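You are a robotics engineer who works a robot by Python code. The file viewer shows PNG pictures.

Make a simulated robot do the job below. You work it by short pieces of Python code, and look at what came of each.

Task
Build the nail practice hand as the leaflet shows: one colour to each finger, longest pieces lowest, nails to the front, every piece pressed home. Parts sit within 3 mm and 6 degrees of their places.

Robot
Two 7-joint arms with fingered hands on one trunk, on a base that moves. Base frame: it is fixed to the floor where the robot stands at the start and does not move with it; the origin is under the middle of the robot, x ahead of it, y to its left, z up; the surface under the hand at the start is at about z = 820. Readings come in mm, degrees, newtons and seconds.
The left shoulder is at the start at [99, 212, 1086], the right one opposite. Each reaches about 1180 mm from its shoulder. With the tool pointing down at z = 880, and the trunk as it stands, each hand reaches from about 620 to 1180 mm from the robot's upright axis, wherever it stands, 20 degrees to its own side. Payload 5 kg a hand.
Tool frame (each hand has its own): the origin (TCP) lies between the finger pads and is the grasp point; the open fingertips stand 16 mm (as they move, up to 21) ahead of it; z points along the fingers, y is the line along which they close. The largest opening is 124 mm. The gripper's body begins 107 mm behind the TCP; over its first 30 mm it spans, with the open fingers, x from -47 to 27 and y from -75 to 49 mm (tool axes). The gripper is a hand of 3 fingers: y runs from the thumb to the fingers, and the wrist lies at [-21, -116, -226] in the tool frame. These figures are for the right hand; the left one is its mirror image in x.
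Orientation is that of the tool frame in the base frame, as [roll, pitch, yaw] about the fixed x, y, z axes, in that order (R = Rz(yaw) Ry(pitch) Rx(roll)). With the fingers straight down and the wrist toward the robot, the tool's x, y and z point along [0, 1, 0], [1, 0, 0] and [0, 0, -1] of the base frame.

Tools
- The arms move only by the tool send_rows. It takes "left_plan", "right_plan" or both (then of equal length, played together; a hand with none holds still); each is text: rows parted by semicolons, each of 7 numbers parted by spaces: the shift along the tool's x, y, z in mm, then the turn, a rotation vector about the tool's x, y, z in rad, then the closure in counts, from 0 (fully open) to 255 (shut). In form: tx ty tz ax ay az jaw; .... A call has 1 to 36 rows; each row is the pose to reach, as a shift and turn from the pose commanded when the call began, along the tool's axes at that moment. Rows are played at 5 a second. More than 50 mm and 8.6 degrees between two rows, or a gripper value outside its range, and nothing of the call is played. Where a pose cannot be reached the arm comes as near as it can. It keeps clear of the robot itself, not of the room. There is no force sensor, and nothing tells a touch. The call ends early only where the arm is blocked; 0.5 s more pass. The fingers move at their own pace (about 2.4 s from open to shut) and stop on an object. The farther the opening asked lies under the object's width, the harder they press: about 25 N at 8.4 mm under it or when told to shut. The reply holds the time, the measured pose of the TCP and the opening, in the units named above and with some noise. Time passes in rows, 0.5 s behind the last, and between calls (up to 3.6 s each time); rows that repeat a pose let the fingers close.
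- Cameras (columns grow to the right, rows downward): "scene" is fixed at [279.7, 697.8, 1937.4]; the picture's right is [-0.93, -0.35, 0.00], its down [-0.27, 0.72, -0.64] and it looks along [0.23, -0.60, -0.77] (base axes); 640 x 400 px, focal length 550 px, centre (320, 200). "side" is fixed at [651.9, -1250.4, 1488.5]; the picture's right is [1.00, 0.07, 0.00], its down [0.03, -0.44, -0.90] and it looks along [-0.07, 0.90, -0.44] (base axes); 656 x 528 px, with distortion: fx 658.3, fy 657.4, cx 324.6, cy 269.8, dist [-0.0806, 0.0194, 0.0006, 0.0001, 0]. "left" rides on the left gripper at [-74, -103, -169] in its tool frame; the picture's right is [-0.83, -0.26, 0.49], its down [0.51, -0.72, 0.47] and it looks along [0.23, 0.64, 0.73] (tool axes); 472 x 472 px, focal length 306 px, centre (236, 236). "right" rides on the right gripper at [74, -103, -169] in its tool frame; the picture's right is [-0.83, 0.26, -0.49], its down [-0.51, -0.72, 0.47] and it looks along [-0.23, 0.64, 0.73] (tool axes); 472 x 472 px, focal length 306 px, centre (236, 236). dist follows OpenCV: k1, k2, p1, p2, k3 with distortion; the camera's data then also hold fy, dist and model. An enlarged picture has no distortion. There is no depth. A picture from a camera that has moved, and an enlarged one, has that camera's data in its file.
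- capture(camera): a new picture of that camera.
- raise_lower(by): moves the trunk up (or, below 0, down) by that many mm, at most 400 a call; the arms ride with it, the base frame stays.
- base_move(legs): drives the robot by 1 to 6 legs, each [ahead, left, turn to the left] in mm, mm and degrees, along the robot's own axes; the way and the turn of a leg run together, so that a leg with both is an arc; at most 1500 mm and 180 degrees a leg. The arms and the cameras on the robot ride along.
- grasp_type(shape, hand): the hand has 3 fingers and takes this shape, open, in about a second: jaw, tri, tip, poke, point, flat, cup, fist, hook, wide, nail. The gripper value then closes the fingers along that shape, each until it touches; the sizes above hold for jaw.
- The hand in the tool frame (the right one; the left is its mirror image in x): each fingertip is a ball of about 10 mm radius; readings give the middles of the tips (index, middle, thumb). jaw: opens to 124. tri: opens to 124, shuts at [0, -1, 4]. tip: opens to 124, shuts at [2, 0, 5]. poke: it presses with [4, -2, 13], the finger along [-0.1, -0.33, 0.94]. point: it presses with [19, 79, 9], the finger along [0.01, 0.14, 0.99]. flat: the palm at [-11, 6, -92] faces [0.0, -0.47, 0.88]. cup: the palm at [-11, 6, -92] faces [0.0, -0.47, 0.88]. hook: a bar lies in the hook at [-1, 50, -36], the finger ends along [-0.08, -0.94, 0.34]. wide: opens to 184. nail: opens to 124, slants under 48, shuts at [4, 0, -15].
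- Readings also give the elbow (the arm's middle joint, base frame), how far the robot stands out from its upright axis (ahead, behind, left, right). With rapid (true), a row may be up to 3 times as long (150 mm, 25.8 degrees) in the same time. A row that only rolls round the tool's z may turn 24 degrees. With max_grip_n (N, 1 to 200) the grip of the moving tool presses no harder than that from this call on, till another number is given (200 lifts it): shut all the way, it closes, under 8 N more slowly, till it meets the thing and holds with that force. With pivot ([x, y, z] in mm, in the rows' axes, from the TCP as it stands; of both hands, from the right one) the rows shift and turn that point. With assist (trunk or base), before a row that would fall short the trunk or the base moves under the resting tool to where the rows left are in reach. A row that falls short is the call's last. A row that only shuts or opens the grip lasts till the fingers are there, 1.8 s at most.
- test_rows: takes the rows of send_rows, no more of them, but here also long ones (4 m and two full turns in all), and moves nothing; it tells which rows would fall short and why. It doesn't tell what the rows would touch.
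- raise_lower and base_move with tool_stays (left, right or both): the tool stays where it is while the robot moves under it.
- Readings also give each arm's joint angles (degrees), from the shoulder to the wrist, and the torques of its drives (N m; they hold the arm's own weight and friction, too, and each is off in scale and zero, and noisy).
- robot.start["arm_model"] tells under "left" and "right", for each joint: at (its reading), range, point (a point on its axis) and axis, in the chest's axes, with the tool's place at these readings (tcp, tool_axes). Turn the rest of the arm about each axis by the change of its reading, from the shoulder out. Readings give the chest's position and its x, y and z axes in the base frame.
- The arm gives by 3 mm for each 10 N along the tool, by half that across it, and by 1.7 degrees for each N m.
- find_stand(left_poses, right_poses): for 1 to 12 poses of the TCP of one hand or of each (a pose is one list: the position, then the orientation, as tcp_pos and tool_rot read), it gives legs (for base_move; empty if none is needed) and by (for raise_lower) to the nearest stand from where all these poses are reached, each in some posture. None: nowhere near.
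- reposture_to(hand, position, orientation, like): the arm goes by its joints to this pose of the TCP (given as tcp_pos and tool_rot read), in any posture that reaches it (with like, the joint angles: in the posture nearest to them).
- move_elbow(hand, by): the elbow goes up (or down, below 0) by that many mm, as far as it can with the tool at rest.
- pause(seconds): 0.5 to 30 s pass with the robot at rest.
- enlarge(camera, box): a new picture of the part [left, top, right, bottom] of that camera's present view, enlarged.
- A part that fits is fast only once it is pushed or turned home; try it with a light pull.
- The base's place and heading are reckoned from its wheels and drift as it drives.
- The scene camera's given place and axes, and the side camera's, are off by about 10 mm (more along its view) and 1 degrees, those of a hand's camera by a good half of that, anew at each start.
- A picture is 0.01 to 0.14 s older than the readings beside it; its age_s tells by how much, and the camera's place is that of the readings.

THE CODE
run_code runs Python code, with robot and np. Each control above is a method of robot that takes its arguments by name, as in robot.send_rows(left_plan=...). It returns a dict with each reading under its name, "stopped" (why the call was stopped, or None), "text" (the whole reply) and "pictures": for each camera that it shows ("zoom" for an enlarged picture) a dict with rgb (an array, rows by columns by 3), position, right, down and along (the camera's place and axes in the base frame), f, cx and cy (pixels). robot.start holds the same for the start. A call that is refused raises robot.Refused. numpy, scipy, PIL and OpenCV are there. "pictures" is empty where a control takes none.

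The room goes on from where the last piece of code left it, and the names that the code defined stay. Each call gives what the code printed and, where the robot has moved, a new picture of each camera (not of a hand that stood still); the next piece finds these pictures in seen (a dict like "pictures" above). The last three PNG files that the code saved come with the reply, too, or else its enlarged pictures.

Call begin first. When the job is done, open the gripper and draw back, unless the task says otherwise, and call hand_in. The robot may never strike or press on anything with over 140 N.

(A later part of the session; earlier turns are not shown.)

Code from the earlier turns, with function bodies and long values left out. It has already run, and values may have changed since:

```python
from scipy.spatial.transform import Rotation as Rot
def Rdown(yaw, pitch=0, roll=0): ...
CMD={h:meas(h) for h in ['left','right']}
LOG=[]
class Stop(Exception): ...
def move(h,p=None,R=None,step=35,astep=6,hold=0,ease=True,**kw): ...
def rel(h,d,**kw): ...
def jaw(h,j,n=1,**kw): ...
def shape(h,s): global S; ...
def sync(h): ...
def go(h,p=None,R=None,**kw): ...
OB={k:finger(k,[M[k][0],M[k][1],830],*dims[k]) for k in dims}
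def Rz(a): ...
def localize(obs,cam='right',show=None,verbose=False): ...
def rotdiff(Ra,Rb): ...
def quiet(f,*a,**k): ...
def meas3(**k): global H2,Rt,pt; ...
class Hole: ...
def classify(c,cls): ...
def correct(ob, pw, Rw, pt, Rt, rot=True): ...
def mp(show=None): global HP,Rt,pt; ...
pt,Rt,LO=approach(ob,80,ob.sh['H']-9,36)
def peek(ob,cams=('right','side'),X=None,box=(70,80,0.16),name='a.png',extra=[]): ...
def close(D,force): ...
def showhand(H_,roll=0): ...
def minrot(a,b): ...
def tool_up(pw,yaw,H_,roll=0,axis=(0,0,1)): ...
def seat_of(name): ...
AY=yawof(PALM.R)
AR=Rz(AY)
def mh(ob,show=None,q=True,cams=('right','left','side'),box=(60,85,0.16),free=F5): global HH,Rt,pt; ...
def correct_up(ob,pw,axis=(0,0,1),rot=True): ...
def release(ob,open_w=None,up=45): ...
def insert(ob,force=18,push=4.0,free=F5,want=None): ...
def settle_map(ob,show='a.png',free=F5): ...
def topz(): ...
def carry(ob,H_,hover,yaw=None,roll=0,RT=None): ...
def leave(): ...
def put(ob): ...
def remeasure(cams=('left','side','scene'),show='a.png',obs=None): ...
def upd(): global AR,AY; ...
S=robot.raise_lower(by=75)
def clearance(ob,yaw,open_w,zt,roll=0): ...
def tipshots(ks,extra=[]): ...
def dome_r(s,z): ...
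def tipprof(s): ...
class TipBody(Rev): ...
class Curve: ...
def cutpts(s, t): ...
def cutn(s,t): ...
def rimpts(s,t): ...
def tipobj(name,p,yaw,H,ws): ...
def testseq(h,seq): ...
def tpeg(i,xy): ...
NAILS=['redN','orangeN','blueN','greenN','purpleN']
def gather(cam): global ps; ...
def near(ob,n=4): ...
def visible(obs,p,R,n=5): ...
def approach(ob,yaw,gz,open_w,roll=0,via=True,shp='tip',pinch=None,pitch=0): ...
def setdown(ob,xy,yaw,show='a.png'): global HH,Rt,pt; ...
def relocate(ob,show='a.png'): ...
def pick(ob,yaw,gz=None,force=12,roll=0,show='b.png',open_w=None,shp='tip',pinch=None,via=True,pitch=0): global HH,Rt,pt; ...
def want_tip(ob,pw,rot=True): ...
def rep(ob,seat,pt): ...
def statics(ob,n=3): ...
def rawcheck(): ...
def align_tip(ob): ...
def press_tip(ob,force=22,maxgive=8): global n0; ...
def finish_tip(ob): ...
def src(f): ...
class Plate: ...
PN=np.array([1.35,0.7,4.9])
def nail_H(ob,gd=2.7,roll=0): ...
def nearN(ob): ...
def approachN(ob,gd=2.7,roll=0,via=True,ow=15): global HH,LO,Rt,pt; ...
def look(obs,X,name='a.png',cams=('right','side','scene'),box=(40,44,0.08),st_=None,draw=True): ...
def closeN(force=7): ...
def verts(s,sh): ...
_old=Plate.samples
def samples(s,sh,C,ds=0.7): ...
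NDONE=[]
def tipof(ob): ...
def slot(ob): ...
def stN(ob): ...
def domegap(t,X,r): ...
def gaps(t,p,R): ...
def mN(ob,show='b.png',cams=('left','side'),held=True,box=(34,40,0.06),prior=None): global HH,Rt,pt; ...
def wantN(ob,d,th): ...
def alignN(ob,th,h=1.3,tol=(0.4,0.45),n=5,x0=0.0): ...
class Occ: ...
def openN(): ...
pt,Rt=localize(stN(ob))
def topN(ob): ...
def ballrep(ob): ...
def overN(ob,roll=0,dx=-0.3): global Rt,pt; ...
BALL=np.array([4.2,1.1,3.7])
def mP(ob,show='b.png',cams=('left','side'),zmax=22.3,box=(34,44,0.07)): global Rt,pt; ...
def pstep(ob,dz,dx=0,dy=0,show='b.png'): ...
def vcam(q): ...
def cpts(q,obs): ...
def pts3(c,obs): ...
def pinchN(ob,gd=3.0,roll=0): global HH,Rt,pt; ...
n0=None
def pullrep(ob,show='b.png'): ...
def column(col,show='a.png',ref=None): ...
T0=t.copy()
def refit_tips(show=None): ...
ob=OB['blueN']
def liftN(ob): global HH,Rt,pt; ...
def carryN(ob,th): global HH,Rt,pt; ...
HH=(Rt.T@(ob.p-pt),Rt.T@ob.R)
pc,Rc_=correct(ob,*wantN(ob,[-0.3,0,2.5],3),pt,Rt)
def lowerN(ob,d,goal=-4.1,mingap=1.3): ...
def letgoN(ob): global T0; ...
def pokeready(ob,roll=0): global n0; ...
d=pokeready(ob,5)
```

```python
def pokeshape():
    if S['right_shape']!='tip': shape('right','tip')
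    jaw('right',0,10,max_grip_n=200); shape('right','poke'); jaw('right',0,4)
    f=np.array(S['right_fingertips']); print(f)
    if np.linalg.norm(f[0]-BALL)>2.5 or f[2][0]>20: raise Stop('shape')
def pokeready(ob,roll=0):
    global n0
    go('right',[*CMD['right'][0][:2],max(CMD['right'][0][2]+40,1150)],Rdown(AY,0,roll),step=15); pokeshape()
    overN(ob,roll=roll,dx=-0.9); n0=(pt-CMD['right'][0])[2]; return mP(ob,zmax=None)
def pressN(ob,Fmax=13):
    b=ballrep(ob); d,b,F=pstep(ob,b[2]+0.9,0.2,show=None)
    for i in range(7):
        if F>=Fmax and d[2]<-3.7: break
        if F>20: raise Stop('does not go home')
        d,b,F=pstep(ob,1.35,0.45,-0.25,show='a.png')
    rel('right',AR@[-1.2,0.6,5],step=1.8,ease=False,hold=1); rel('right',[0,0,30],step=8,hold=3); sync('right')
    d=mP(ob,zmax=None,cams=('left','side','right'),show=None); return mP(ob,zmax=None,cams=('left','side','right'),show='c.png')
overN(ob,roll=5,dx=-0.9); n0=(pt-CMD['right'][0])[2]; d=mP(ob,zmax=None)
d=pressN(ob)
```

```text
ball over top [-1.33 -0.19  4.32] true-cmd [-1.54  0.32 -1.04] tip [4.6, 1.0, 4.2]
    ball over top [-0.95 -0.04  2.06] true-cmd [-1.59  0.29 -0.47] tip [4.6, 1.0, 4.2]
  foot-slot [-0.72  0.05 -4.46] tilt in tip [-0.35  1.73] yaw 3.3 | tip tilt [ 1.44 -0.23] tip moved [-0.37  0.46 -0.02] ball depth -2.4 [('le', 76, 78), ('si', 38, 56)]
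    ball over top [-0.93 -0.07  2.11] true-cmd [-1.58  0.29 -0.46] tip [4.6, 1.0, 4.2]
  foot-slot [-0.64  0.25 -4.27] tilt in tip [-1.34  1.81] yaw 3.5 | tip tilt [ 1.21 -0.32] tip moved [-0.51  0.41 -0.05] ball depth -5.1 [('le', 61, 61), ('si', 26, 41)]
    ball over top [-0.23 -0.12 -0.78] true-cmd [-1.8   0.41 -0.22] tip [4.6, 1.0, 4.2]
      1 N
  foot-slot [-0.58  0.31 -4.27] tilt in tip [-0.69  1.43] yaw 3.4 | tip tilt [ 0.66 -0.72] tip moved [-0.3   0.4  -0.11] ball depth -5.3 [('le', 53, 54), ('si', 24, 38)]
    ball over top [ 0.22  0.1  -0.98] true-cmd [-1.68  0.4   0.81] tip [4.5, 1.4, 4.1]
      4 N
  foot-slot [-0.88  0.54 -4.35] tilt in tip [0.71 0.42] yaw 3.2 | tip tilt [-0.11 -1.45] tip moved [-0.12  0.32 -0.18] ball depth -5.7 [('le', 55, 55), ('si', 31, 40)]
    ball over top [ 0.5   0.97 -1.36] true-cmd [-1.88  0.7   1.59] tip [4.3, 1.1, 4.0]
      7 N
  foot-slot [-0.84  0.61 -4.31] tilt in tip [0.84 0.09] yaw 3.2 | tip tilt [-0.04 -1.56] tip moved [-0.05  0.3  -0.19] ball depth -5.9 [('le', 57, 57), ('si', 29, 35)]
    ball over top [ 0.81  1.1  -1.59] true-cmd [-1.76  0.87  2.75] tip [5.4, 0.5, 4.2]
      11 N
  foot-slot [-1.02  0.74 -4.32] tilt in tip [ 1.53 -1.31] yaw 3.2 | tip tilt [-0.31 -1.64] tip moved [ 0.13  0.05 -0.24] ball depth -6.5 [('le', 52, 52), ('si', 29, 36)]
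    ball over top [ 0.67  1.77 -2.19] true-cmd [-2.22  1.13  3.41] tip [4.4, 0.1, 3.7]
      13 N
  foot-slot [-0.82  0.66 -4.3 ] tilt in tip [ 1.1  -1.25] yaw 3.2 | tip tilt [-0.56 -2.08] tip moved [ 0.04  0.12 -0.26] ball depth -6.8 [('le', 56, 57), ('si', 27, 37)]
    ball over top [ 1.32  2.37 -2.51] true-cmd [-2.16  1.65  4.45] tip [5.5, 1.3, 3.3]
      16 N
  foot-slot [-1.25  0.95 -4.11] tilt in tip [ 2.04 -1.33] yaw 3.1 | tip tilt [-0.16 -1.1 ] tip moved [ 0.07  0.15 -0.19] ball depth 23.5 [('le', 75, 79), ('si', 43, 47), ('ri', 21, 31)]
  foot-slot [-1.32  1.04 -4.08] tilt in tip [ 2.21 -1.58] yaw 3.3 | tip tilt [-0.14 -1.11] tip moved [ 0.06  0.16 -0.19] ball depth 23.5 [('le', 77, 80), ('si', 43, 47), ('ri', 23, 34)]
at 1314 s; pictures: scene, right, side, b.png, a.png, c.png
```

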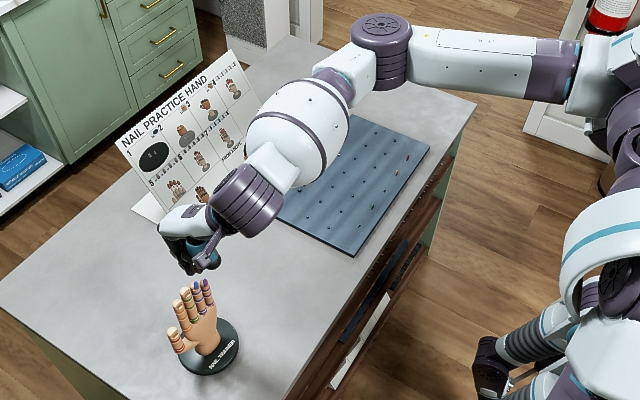

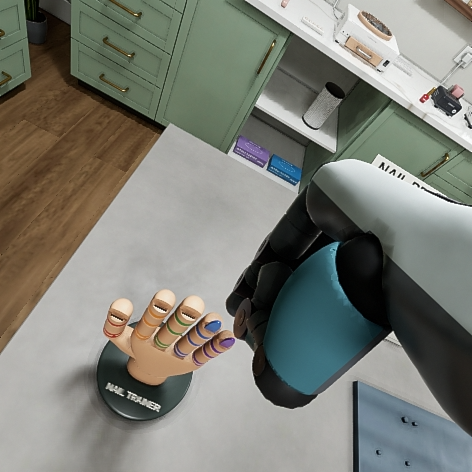

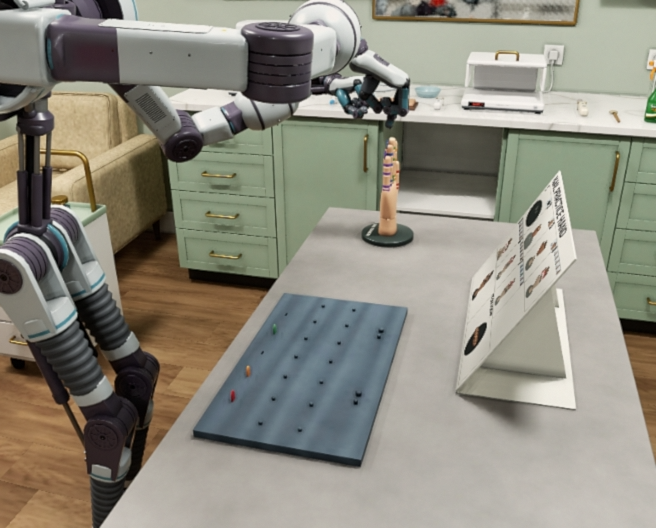

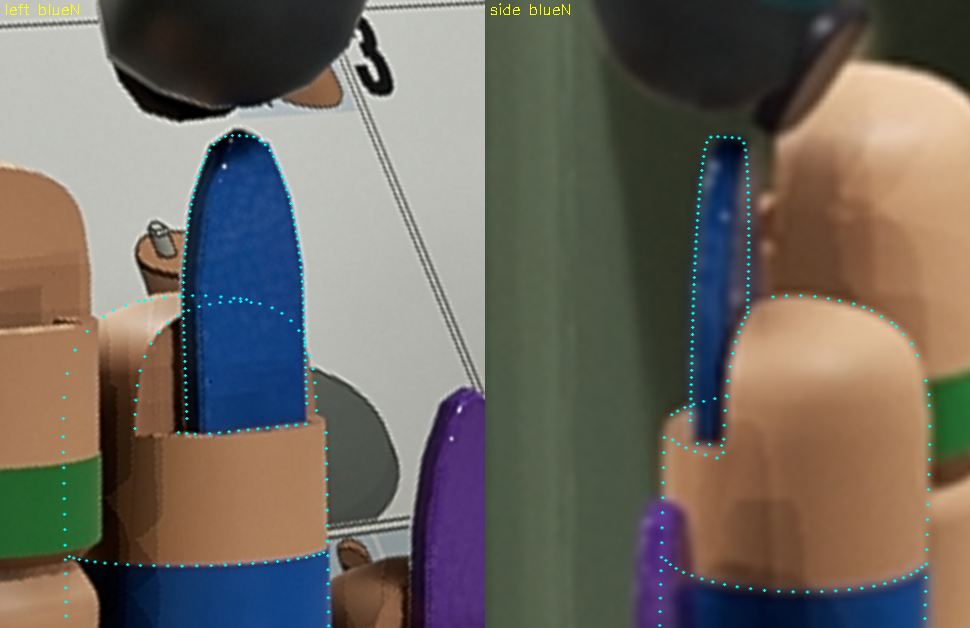

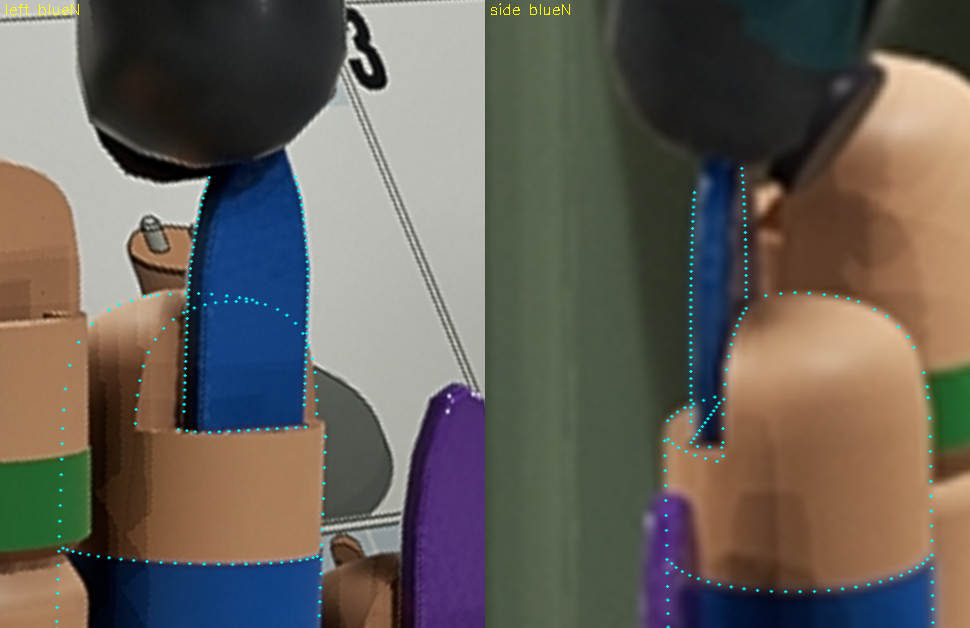

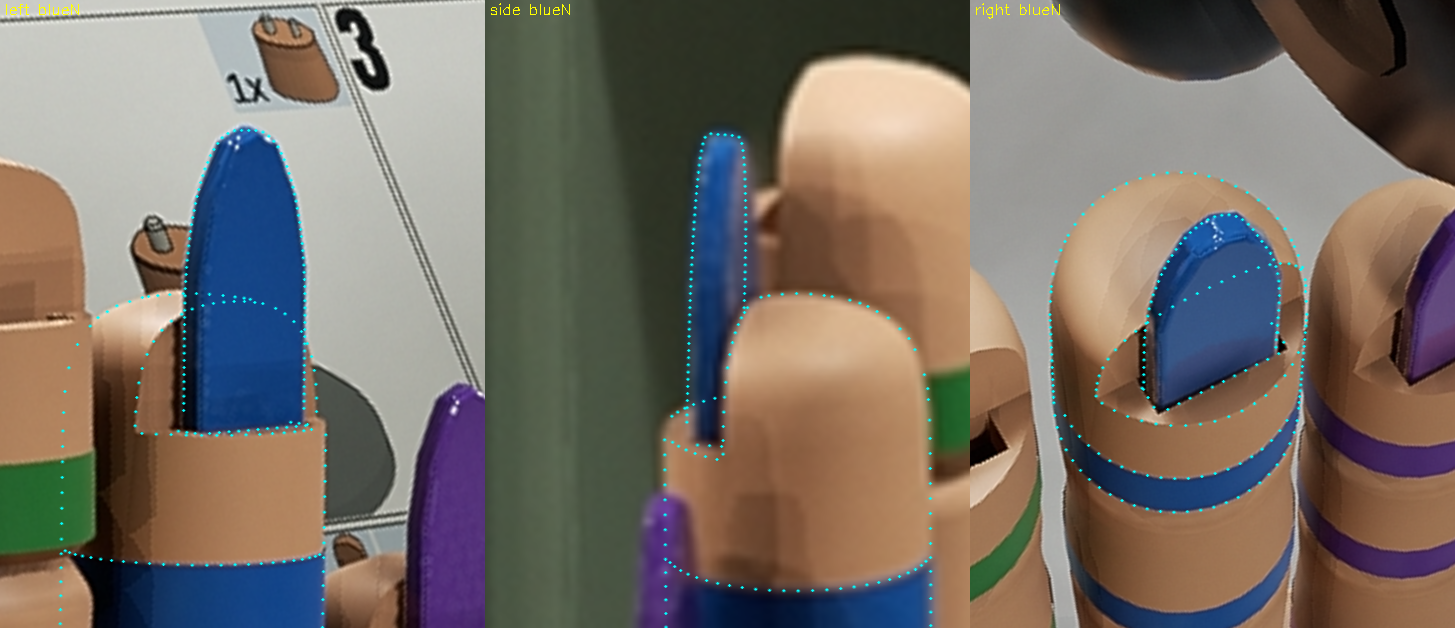

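```python
def nextN(name,gd,roll):
    global ob
    if ob not in NDONE: NDONE.append(ob)
    leave(); shape('right','tip'); jaw('right',0,3); quiet(remeasure,show=None); upd(); print('AY',AY)
    ob=OB[name]; approachN(ob,gd,roll); print(S['right_fingertips']); look([ob],ob.p+[0,0,24],'c.png',st_=LO[1:],box=(36,40,0.1))
nextN('greenN',2.3,0)
```

```text
AY -12.900954242284532
['greenN', 'peg2', 'peg0', 'peg3', 'peg1']
 servo err [-0.12  0.61  0.09] [-0.07 -0.08 -0.02]
 servo err [ 0.16  0.07 -0.03] [-0.1  -0.02 -0.05]
[[3.3, 16.6, 4.5], [-13.0, -4.7, -56.8], [0.4, -18.4, 4.2]]
at 1331 s; pictures: scene, right, side, c.png
```

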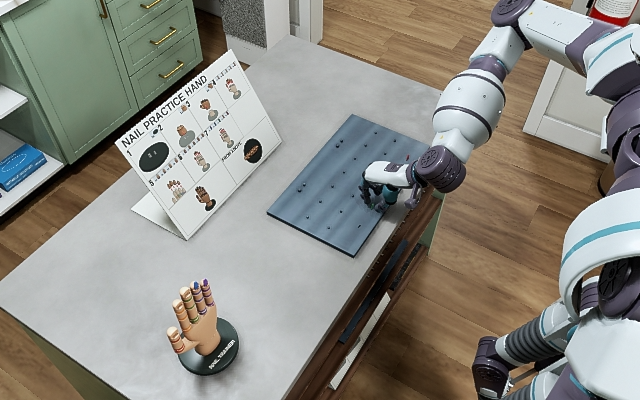

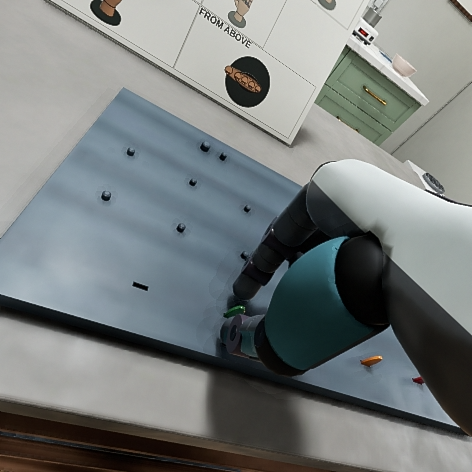

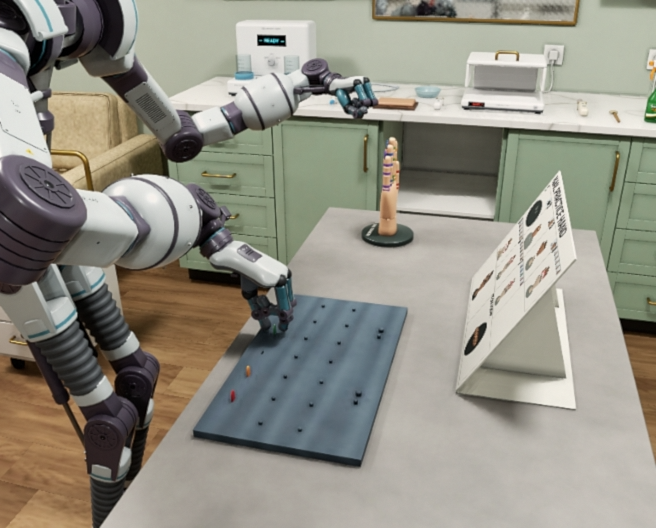

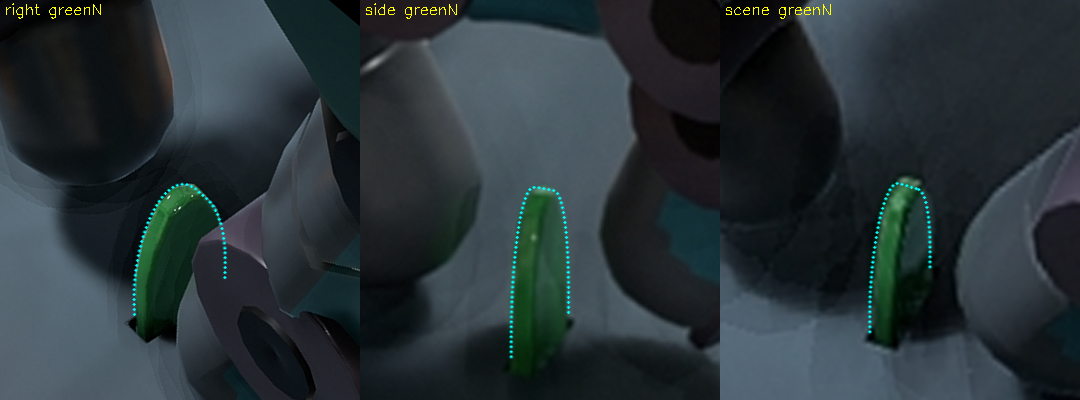

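```python
liftN(ob); ob.comps[0].cls='any'
HH=(HH[0]+0,HH[1]@Rz(2.0))
d=carryN(ob,4)
```

```text
0.1 [[4.3, 6.0, 5.9], [-12.9, -4.6, -67.4], [-0.1, -12.1, 3.1]]
tip distance 18.8
  foot-slot [-3.5  -1.41 23.85] tilt [-4.75 -1.2 ] yaw 0.5 pinch [-1.3   2.02 23.97] gap 29.5 29.0 true-cmd [-1.99  0.68 -0.89] [('le', 46, 67), ('si', 19, 26)]
  foot-slot [-1.47 -0.23 16.84] tilt [-5.19  1.02] yaw 1.1 pinch [-1.06  2.1  24.24] gap 22.5 22.1 true-cmd [-1.52  0.83 -0.88] [('le', 57, 67), ('si', 24, 26)]
  foot-slot [-1.29 -0.33  4.27] tilt [-6.46  0.76] yaw 1.2 pinch [-0.95  2.33 24.41] gap 10.2 9.7 true-cmd [-1.82  0.68 -0.5 ] [('le', 54, 65), ('si', 17, 32)]
at 1351 s; pictures: scene, right, side, a.png, b.png
```

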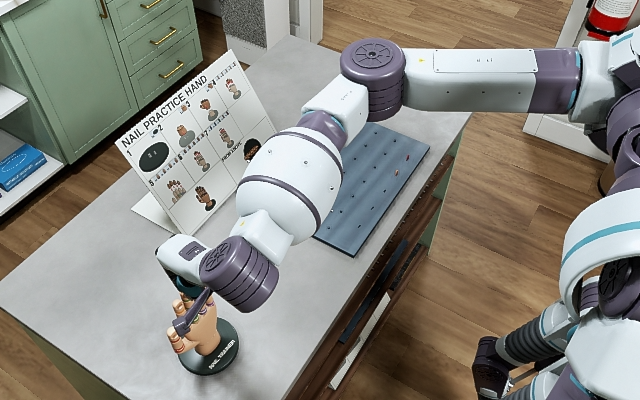

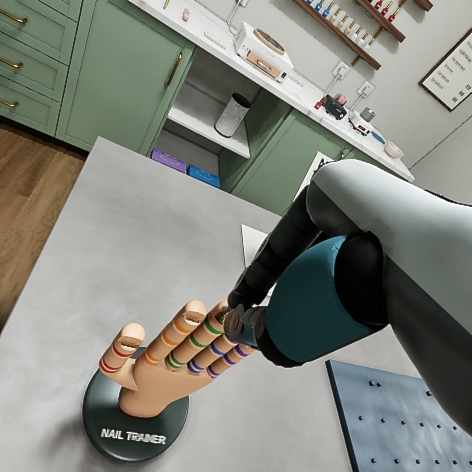

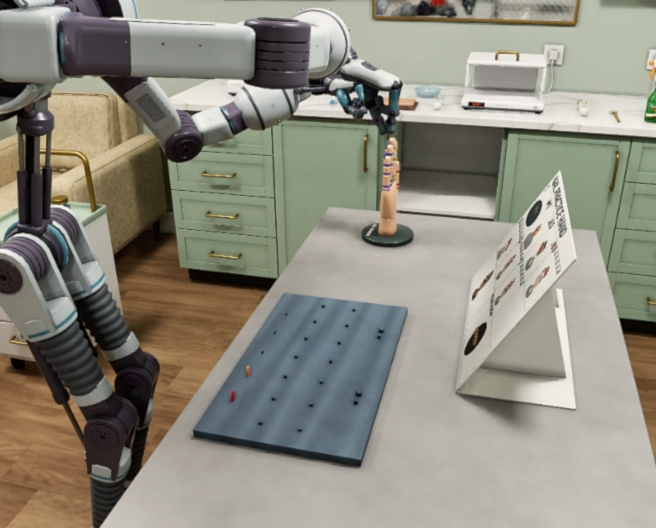

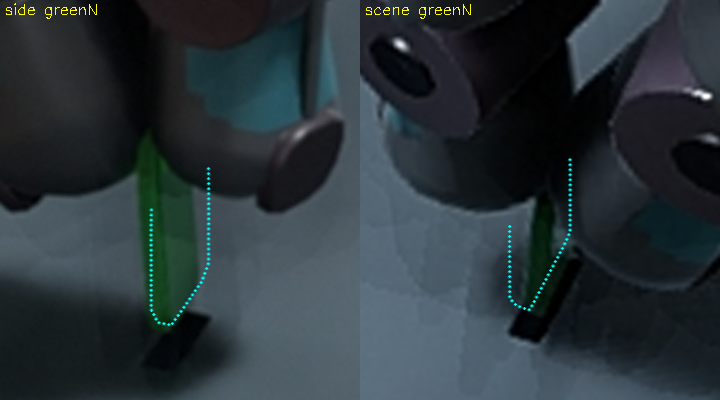

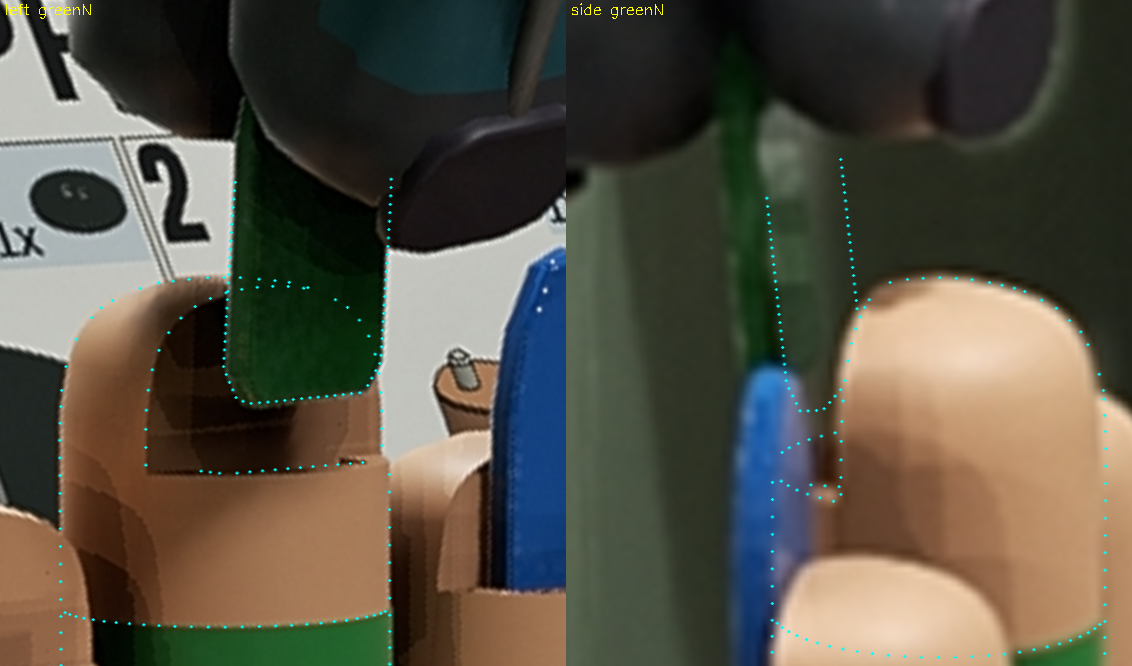

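```python
rel('right',[0,0,12],step=5,hold=3); F_=[np.array(S['right_fingertips'])]
print([l['right_fingertips'] for l in LOG[-8:]])
f=np.mean([np.array(l['right_fingertips']) for l in LOG[-6:]],0); Pf=f[2]+(f[0]-f[2])*0.56; nf=(f[0]-f[2])/np.linalg.norm(f[0]-f[2]); print(Pf,nf)
H1=nail_H(ob,2.3,0); Rn=minrot(H1[1][:,0],nf)@H1[1]; HH=(Pf-Rn[:,2]*22.7,Rn)
pt,Rt=localize(stN(ob)); ob.p=pt+Rt@HH[0]; ob.R=Rt@HH[1]
look([ob],ob.p+[0,0,10],'a.png',cams=('left','side'),st_=stN(ob),box=(30,36,0.05))
```

```text
[[[4.3, 6.0, 5.9], [-12.6, -2.9, -71.9], [-0.1, -12.1, 3.1]], [[4.3, 6.0, 5.9], [-12.6, -2.9, -71.9], [-0.1, -12.1, 3.1]], [[4.3, 6.0, 5.9], [-12.6, -2.9, -71.9], [-0.1, -12.1, 3.1]], [[4.3, 6.0, 5.9], [-12.6, -2.9, -71.9], [-0.1, -12.1, 3.1]], [[4.3, 6.0, 5.9], [-12.6, -2.9, -71.9], [-0.1, -12.1, 3.1]], [[4.3, 6.0, 5.9], [-12.6, -2.9, -71.9], [-0.1, -12.1, 3.1]], [[4.3, 6.0, 5.9], [-12.6, -2.9, -71.9], [-0.1, -12.1, 3.1]], [[4.3, 6.0, 5.9], [-12.6, -2.9, -71.9], [-0.1, -12.1, 3.1]]]
[ 2.36 -1.96  4.67] [0.23 0.96 0.15]
at 1353 s; pictures: scene, right, side, a.png
```

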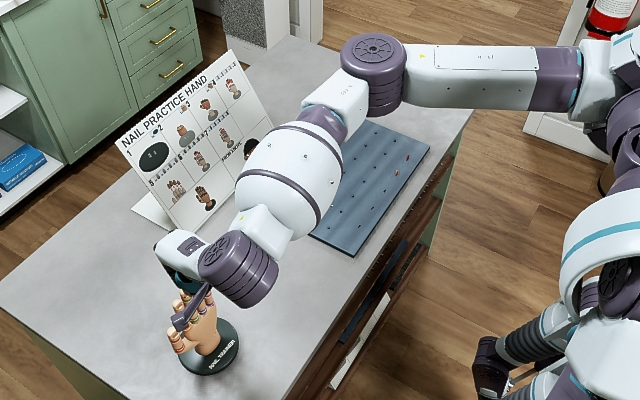

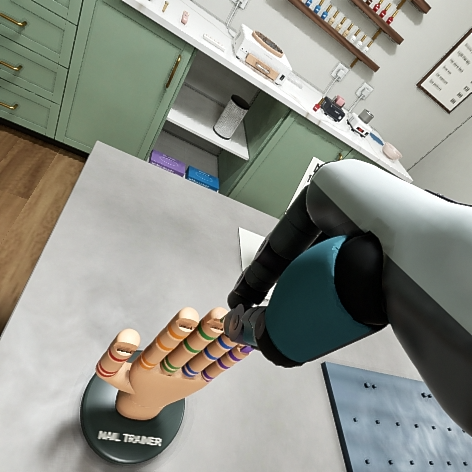

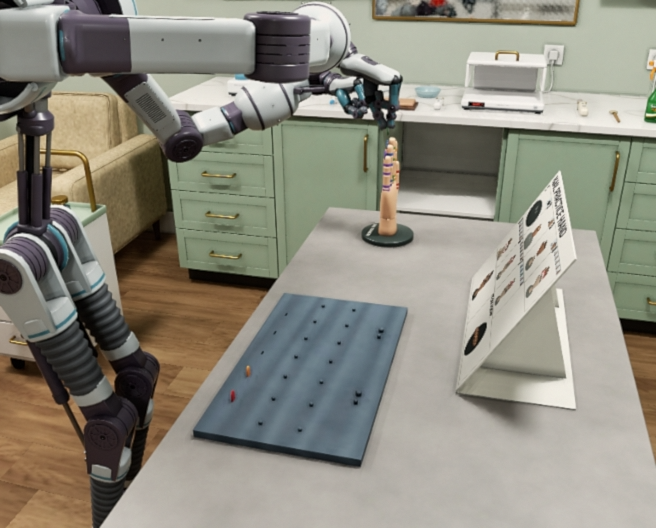

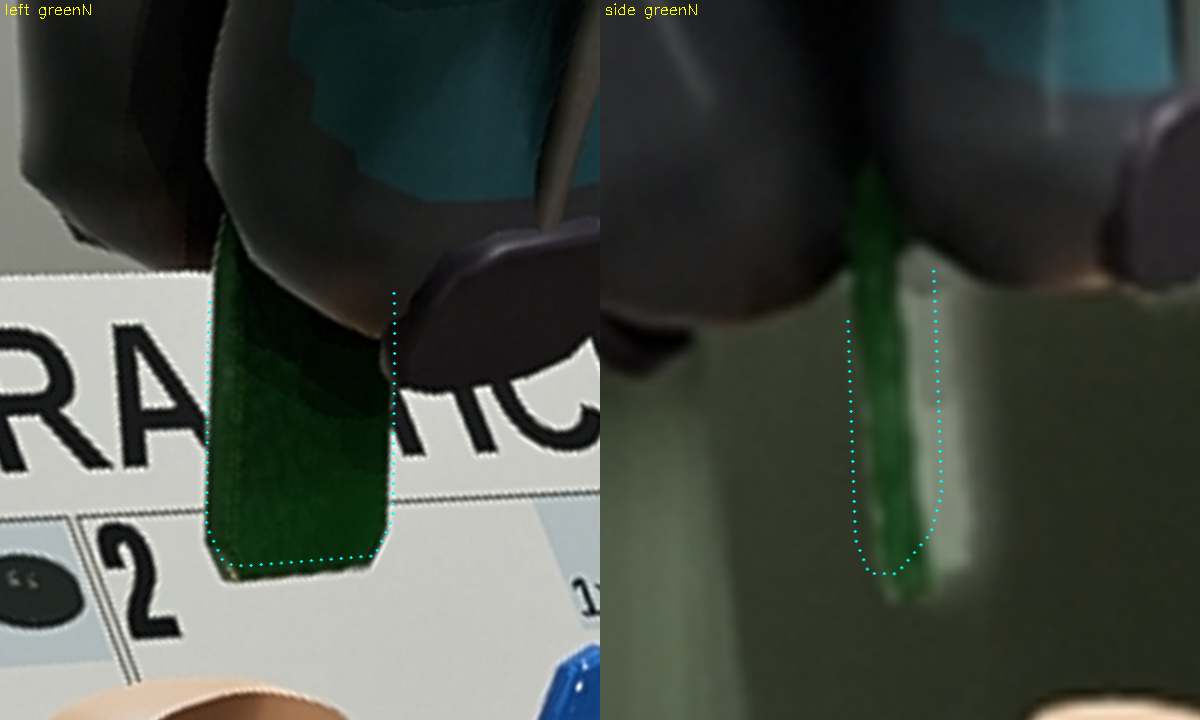

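```python
top=ob.p+ob.R@[0,0,22.7]; ob.R=ob.R@Rot.from_euler('y',-2.5,degrees=True).as_matrix()@Rz(-3); ob.p=top+AR@[0.3,0.9,-0.9]-ob.R@[0,0,22.7]; HH=(Rt.T@(ob.p-pt),Rt.T@ob.R)
PN0=PN.copy(); PN=Pf.copy(); IDX=f[0].copy()
def gaps(t,p,R): return domegap(t,p+R@IDX,8.8),domegap(t,p+R@(IDX+[0,2.7,8.8]),1.0)
for i in range(2): d=mN(ob,prior=dict(x=1,y=1,z=1,rx=2,ry=2,rz=4),show=None)
look([ob],ob.p+[0,0,10],'a.png',cams=('left','side'),st_=stN(ob),box=(30,36,0.05))
```

```text
foot-slot [-4.48  1.91 17.02] tilt [-5.35  1.02] yaw 3.0 pinch [-0.74  1.36 23.72] gap 21.5 21.0 true-cmd [-1.88  0.56 -0.07] [('le', 56, 66), ('si', 37, 52)]
  foot-slot [-3.62  1.78 16.94] tilt [-4.65  0.62] yaw 12.6 pinch [-1.54  1.98 23.82] gap 21.4 21.0 true-cmd [-1.86  0.54 -0.11] [('le', 40, 43), ('si', 48, 58)]
at 1353 s; pictures: a.png
```

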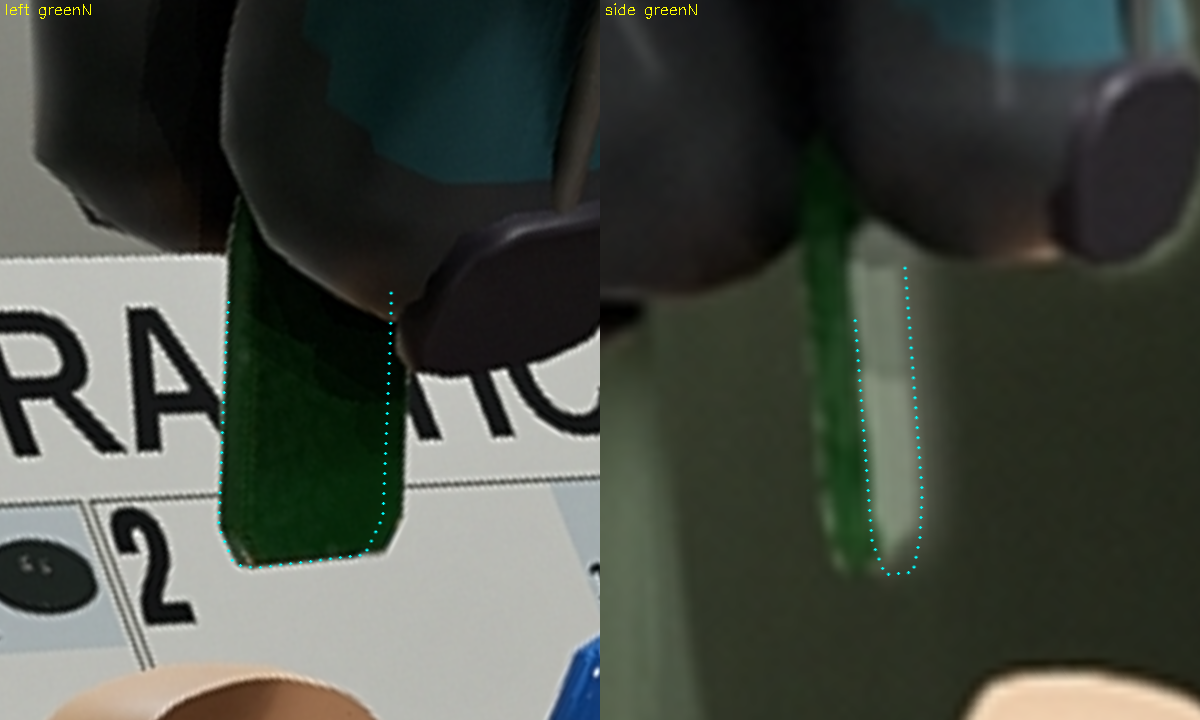

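```python
def samples(s,sh,C,ds=0.7):
    q=_old(s,sh,C,ds)
    if q is None: return q
    par,N,Tn,cl=q[0],q[1],q[2],list(q[3])
    sx=1 if C[0]>0 else -1; sy=1 if C[1]>0 else -1; b=27*(2 if sx>0 else 3); i,j=(b+0,b+26) if sy>0 else (b+24,b+25)
    fr=np.linspace(0.03,0.97,18); p2=np.c_[np.full(18,i),np.full(18,j),fr]; d=C/np.linalg.norm(C); n2=np.cross([0,0,1.],d); n2/=np.linalg.norm(n2)
    if min(abs(d[0]),abs(d[1]))>0.1 and s.cls=='any':
        par=np.vstack([par,p2]); N=np.vstack([N,np.tile(n2,(18,1))]); Tn=np.vstack([Tn,np.tile([0,0,1.],(18,1))]); cl+=['any']*18
    z=s.points(sh,par)[:,2]; ok=(z<sh.get('zmax',99))&(z>sh.get('zmin',-9))
    if not ok.any(): return None
    return par[ok],N[ok],Tn[ok],[c for c,k in zip(cl,ok) if k],[None]*int(ok.sum())
Plate.samples=samples
HH=(Pf-Rn[:,2]*22.7,Rn); ob.p=pt+Rt@HH[0]; ob.R=Rt@HH[1]
top=ob.p+ob.R@[0,0,22.7]; ob.R=ob.R@Rot.from_euler('y',-2.5,degrees=True).as_matrix()@Rz(-4); ob.p=top+AR@[0.3,0.9,-0.9]-ob.R@[0,0,22.7]; HH=(Rt.T@(ob.p-pt),Rt.T@ob.R)
for i in range(3): d=mN(ob,prior=dict(x=1,y=1,z=1,rx=2,ry=2,rz=2),show=None)
look([ob],ob.p+[0,0,10],'a.png',cams=('left','side'),st_=stN(ob),box=(30,36,0.05))
```

```text
foot-slot [-5.24  4.09 17.02] tilt [-5.59  1.63] yaw -0.0 pinch [ 0.06 -1.12 23.57] gap 21.4 21.0 true-cmd [-1.86  0.54 -0.1 ] [('le', 29, 39), ('si', 52, 71)]
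  foot-slot [-5.19  4.05 17.02] tilt [-5.95  1.98] yaw 0.1 pinch [ 0.15 -1.21 23.58] gap 21.5 21.0 true-cmd [-1.88  0.56 -0.08] [('le', 30, 40), ('si', 52, 72)]
  foot-slot [-5.19  4.03 17.02] tilt [-5.96  2.16] yaw 0.1 pinch [ 0.15 -1.27 23.59] gap 21.5 21.0 true-cmd [-1.88  0.56 -0.08] [('le', 30, 39), ('si', 52, 71)]
at 1353 s; pictures: a.png
```

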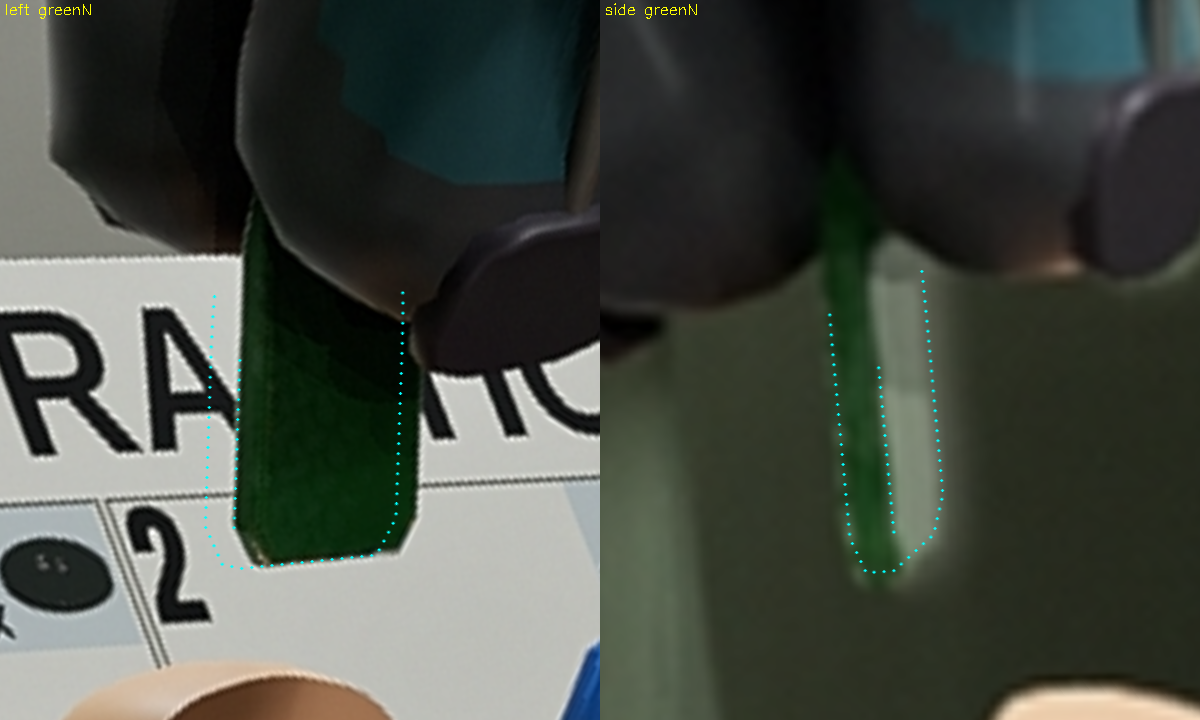

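```python
_s2=samples
def samples(s,sh,C,ds=0.7):
    if C[1]<0: return _s2(s,sh,C,ds)
    q=_old(s,sh,C,ds)
    if q is None: return q
    ok=s.points(sh,q[0])[:,2]<sh.get('zmax',99)
    if not ok.any(): return None
    return q[0][ok],q[1][ok],q[2][ok],[s.cls]*int(ok.sum()),[None]*int(ok.sum())
Plate.samples=samples
ob.p=ob.p+[0,-1.9,0]; HH=(Rt.T@(ob.p-pt),Rt.T@ob.R)
for i in range(3): d=mN(ob,prior=dict(x=1,y=1,z=1,rx=2,ry=2,rz=2),show=None)
look([ob],ob.p+[0,0,10],'a.png',cams=('left','side'),st_=stN(ob),box=(30,36,0.05))
```

```text
foot-slot [-4.76  2.28 17.04] tilt [-5.93  2.99] yaw 0.1 pinch [-0.29  0.13 23.68] gap 21.5 21.0 true-cmd [-1.87  0.56 -0.08] [('le', 41, 59), ('si', 55, 74)]
  foot-slot [-4.76  2.27 17.05] tilt [-6.02  3.18] yaw 0.1 pinch [-0.24  0.06 23.67] gap 21.5 21.0 true-cmd [-1.87  0.55 -0.09] [('le', 41, 58), ('si', 55, 72)]
  foot-slot [-4.73  2.25 17.05] tilt [-6.18  3.29] yaw 0.1 pinch [-0.22  0.04 23.69] gap 21.5 21.0 true-cmd [-1.88  0.56 -0.07] [('le', 41, 57), ('si', 58, 73)]
at 1353 s; pictures: a.png
```

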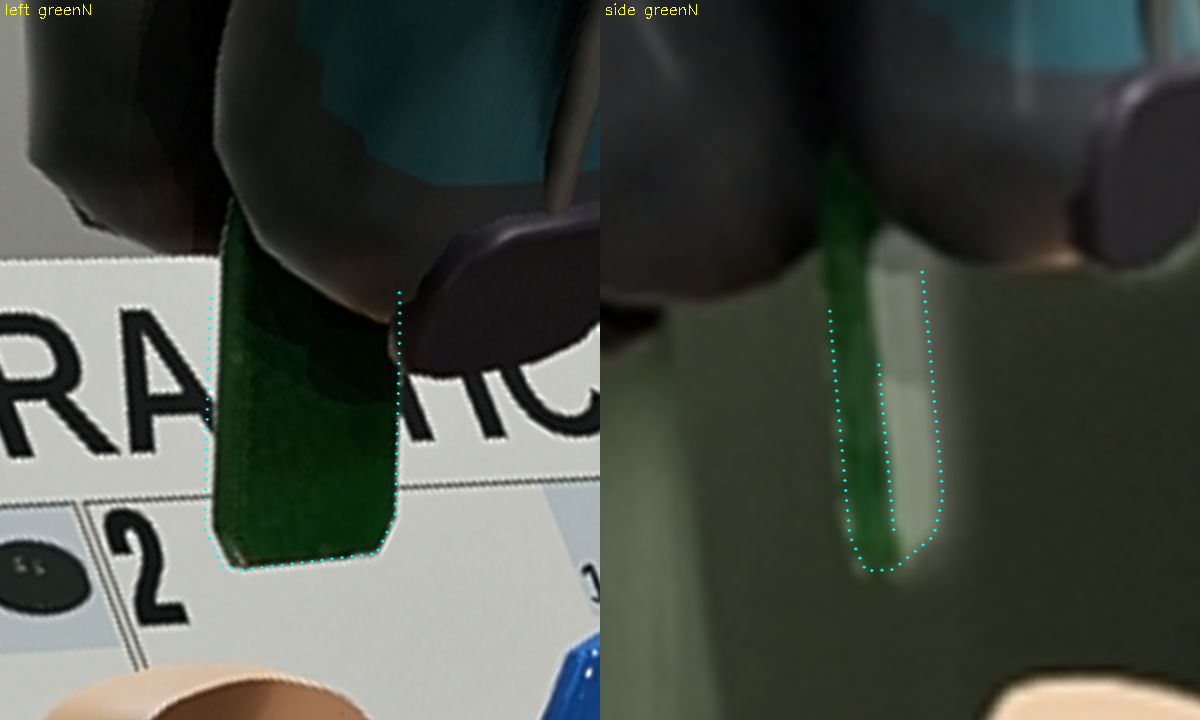

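```python
for k in NAILS: OB[k].sh['r']=0.62
ob.sh['W']=10.55; ob.p=ob.p+[0,-0.2,0]; HH=(Rt.T@(ob.p-pt),Rt.T@ob.R)
for i in range(3): d=mN(ob,prior=dict(x=1,y=1,z=1,rx=2,ry=2,rz=2),show=None)
look([ob],ob.p+[0,0,10],'a.png',cams=('left','side'),st_=stN(ob),box=(30,36,0.05))
```

```text
foot-slot [-4.54  1.87 17.06] tilt [-6.18  2.7 ] yaw 0.1 pinch [-0.4   0.66 23.71] gap 21.5 21.0 true-cmd [-1.88  0.56 -0.08] [('le', 62, 67), ('si', 61, 72)]
  foot-slot [-4.54  1.87 17.06] tilt [-6.08  2.53] yaw 0.1 pinch [-0.45  0.73 23.7 ] gap 21.5 21.0 true-cmd [-1.87  0.55 -0.08] [('le', 62, 66), ('si', 61, 73)]
  foot-slot [-4.55  1.89 17.05] tilt [-6.02  2.45] yaw 0.1 pinch [-0.47  0.75 23.72] gap 21.5 21.0 true-cmd [-1.88  0.56 -0.07] [('le', 62, 67), ('si', 62, 73)]
at 1353 s; pictures: a.png
```

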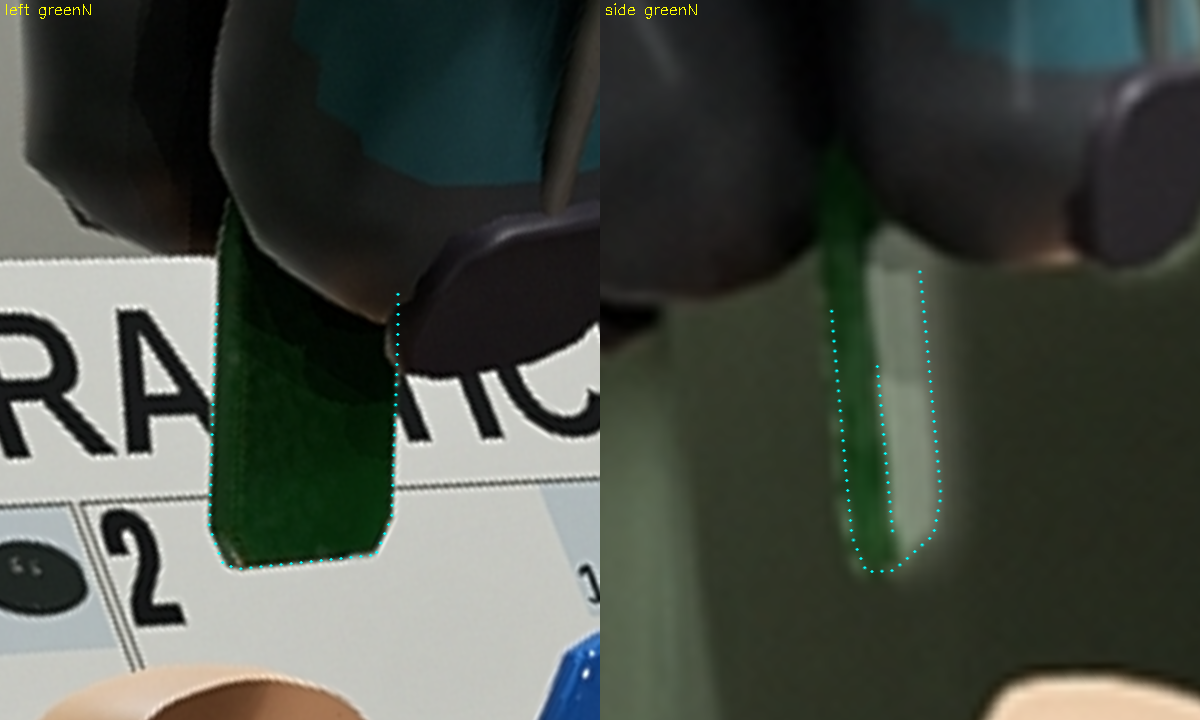

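```python
_mN=mN; FIXED=[True]
def mN(ob,show='b.png',box=(34,40,0.06),**kw):
    global pt,Rt
    if not FIXED[0] or kw: return _mN(ob,show=show,box=box,**kw)
    ST=stN(ob); s,Rs=slot(ob); pt,Rt=localize(ST); ob.p=pt+Rt@HH[0]; ob.R=Rt@HH[1]
    d=Rs.T@(ob.p-s); ax=Rs.T@ob.R@[0,0,1]; ob.sh['zmin']=-9 if d[2]>0.5 else 0.4-d[2]
    print('  foot-slot',d,'tilt',np.degrees(ax[:2]),'yaw %.1f'%rotdiff(ob.R,Rs)[2],'gap %.1f %.1f'%gaps(tipof(ob),pt,Rt),'true-cmd',pt-CMD['right'][0],S['right_fingertips'][0])
    if show: look([ob,tipof(ob)],s+[0,0,8],show,cams=('left','side'),st_=[o_ for o_ in ST if o_ is not tipof(ob)],box=box)
    return d
pc,Rc_=correct(ob,*wantN(ob,[-2.0,0,14],3),pt,Rt); move('right',pc,Rc_,step=4,astep=1.5,hold=3); d=mN(ob,show='a.png')
pc,Rc_=correct(ob,*wantN(ob,[-1.0,0,4],3),pt,Rt,rot=False); move('right',pc,Rc_,step=4,hold=3); d=mN(ob,show=None)
d=alignN(ob,3,x0=-0.1)
```

```text
foot-slot [-2.05  0.24 13.96] tilt [-3.21  0.07] yaw 0.1 gap 17.9 17.5 true-cmd [-1.96  0.86 -0.11] [4.3, 6.0, 5.9]
  foot-slot [-0.83  0.08  3.54] tilt [-3.22  0.07] yaw -0.0 gap 7.4 7.1 true-cmd [-1.79  0.89 -0.57] [4.3, 6.0, 5.9]
  foot-slot [-0.27  0.12  2.31] tilt [-3.23  0.06] yaw 0.1 gap 6.2 5.9 true-cmd [-1.92  1.05  0.44] [4.3, 6.0, 5.9]
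at 1357 s; pictures: scene, right, side, a.png, b.png
```

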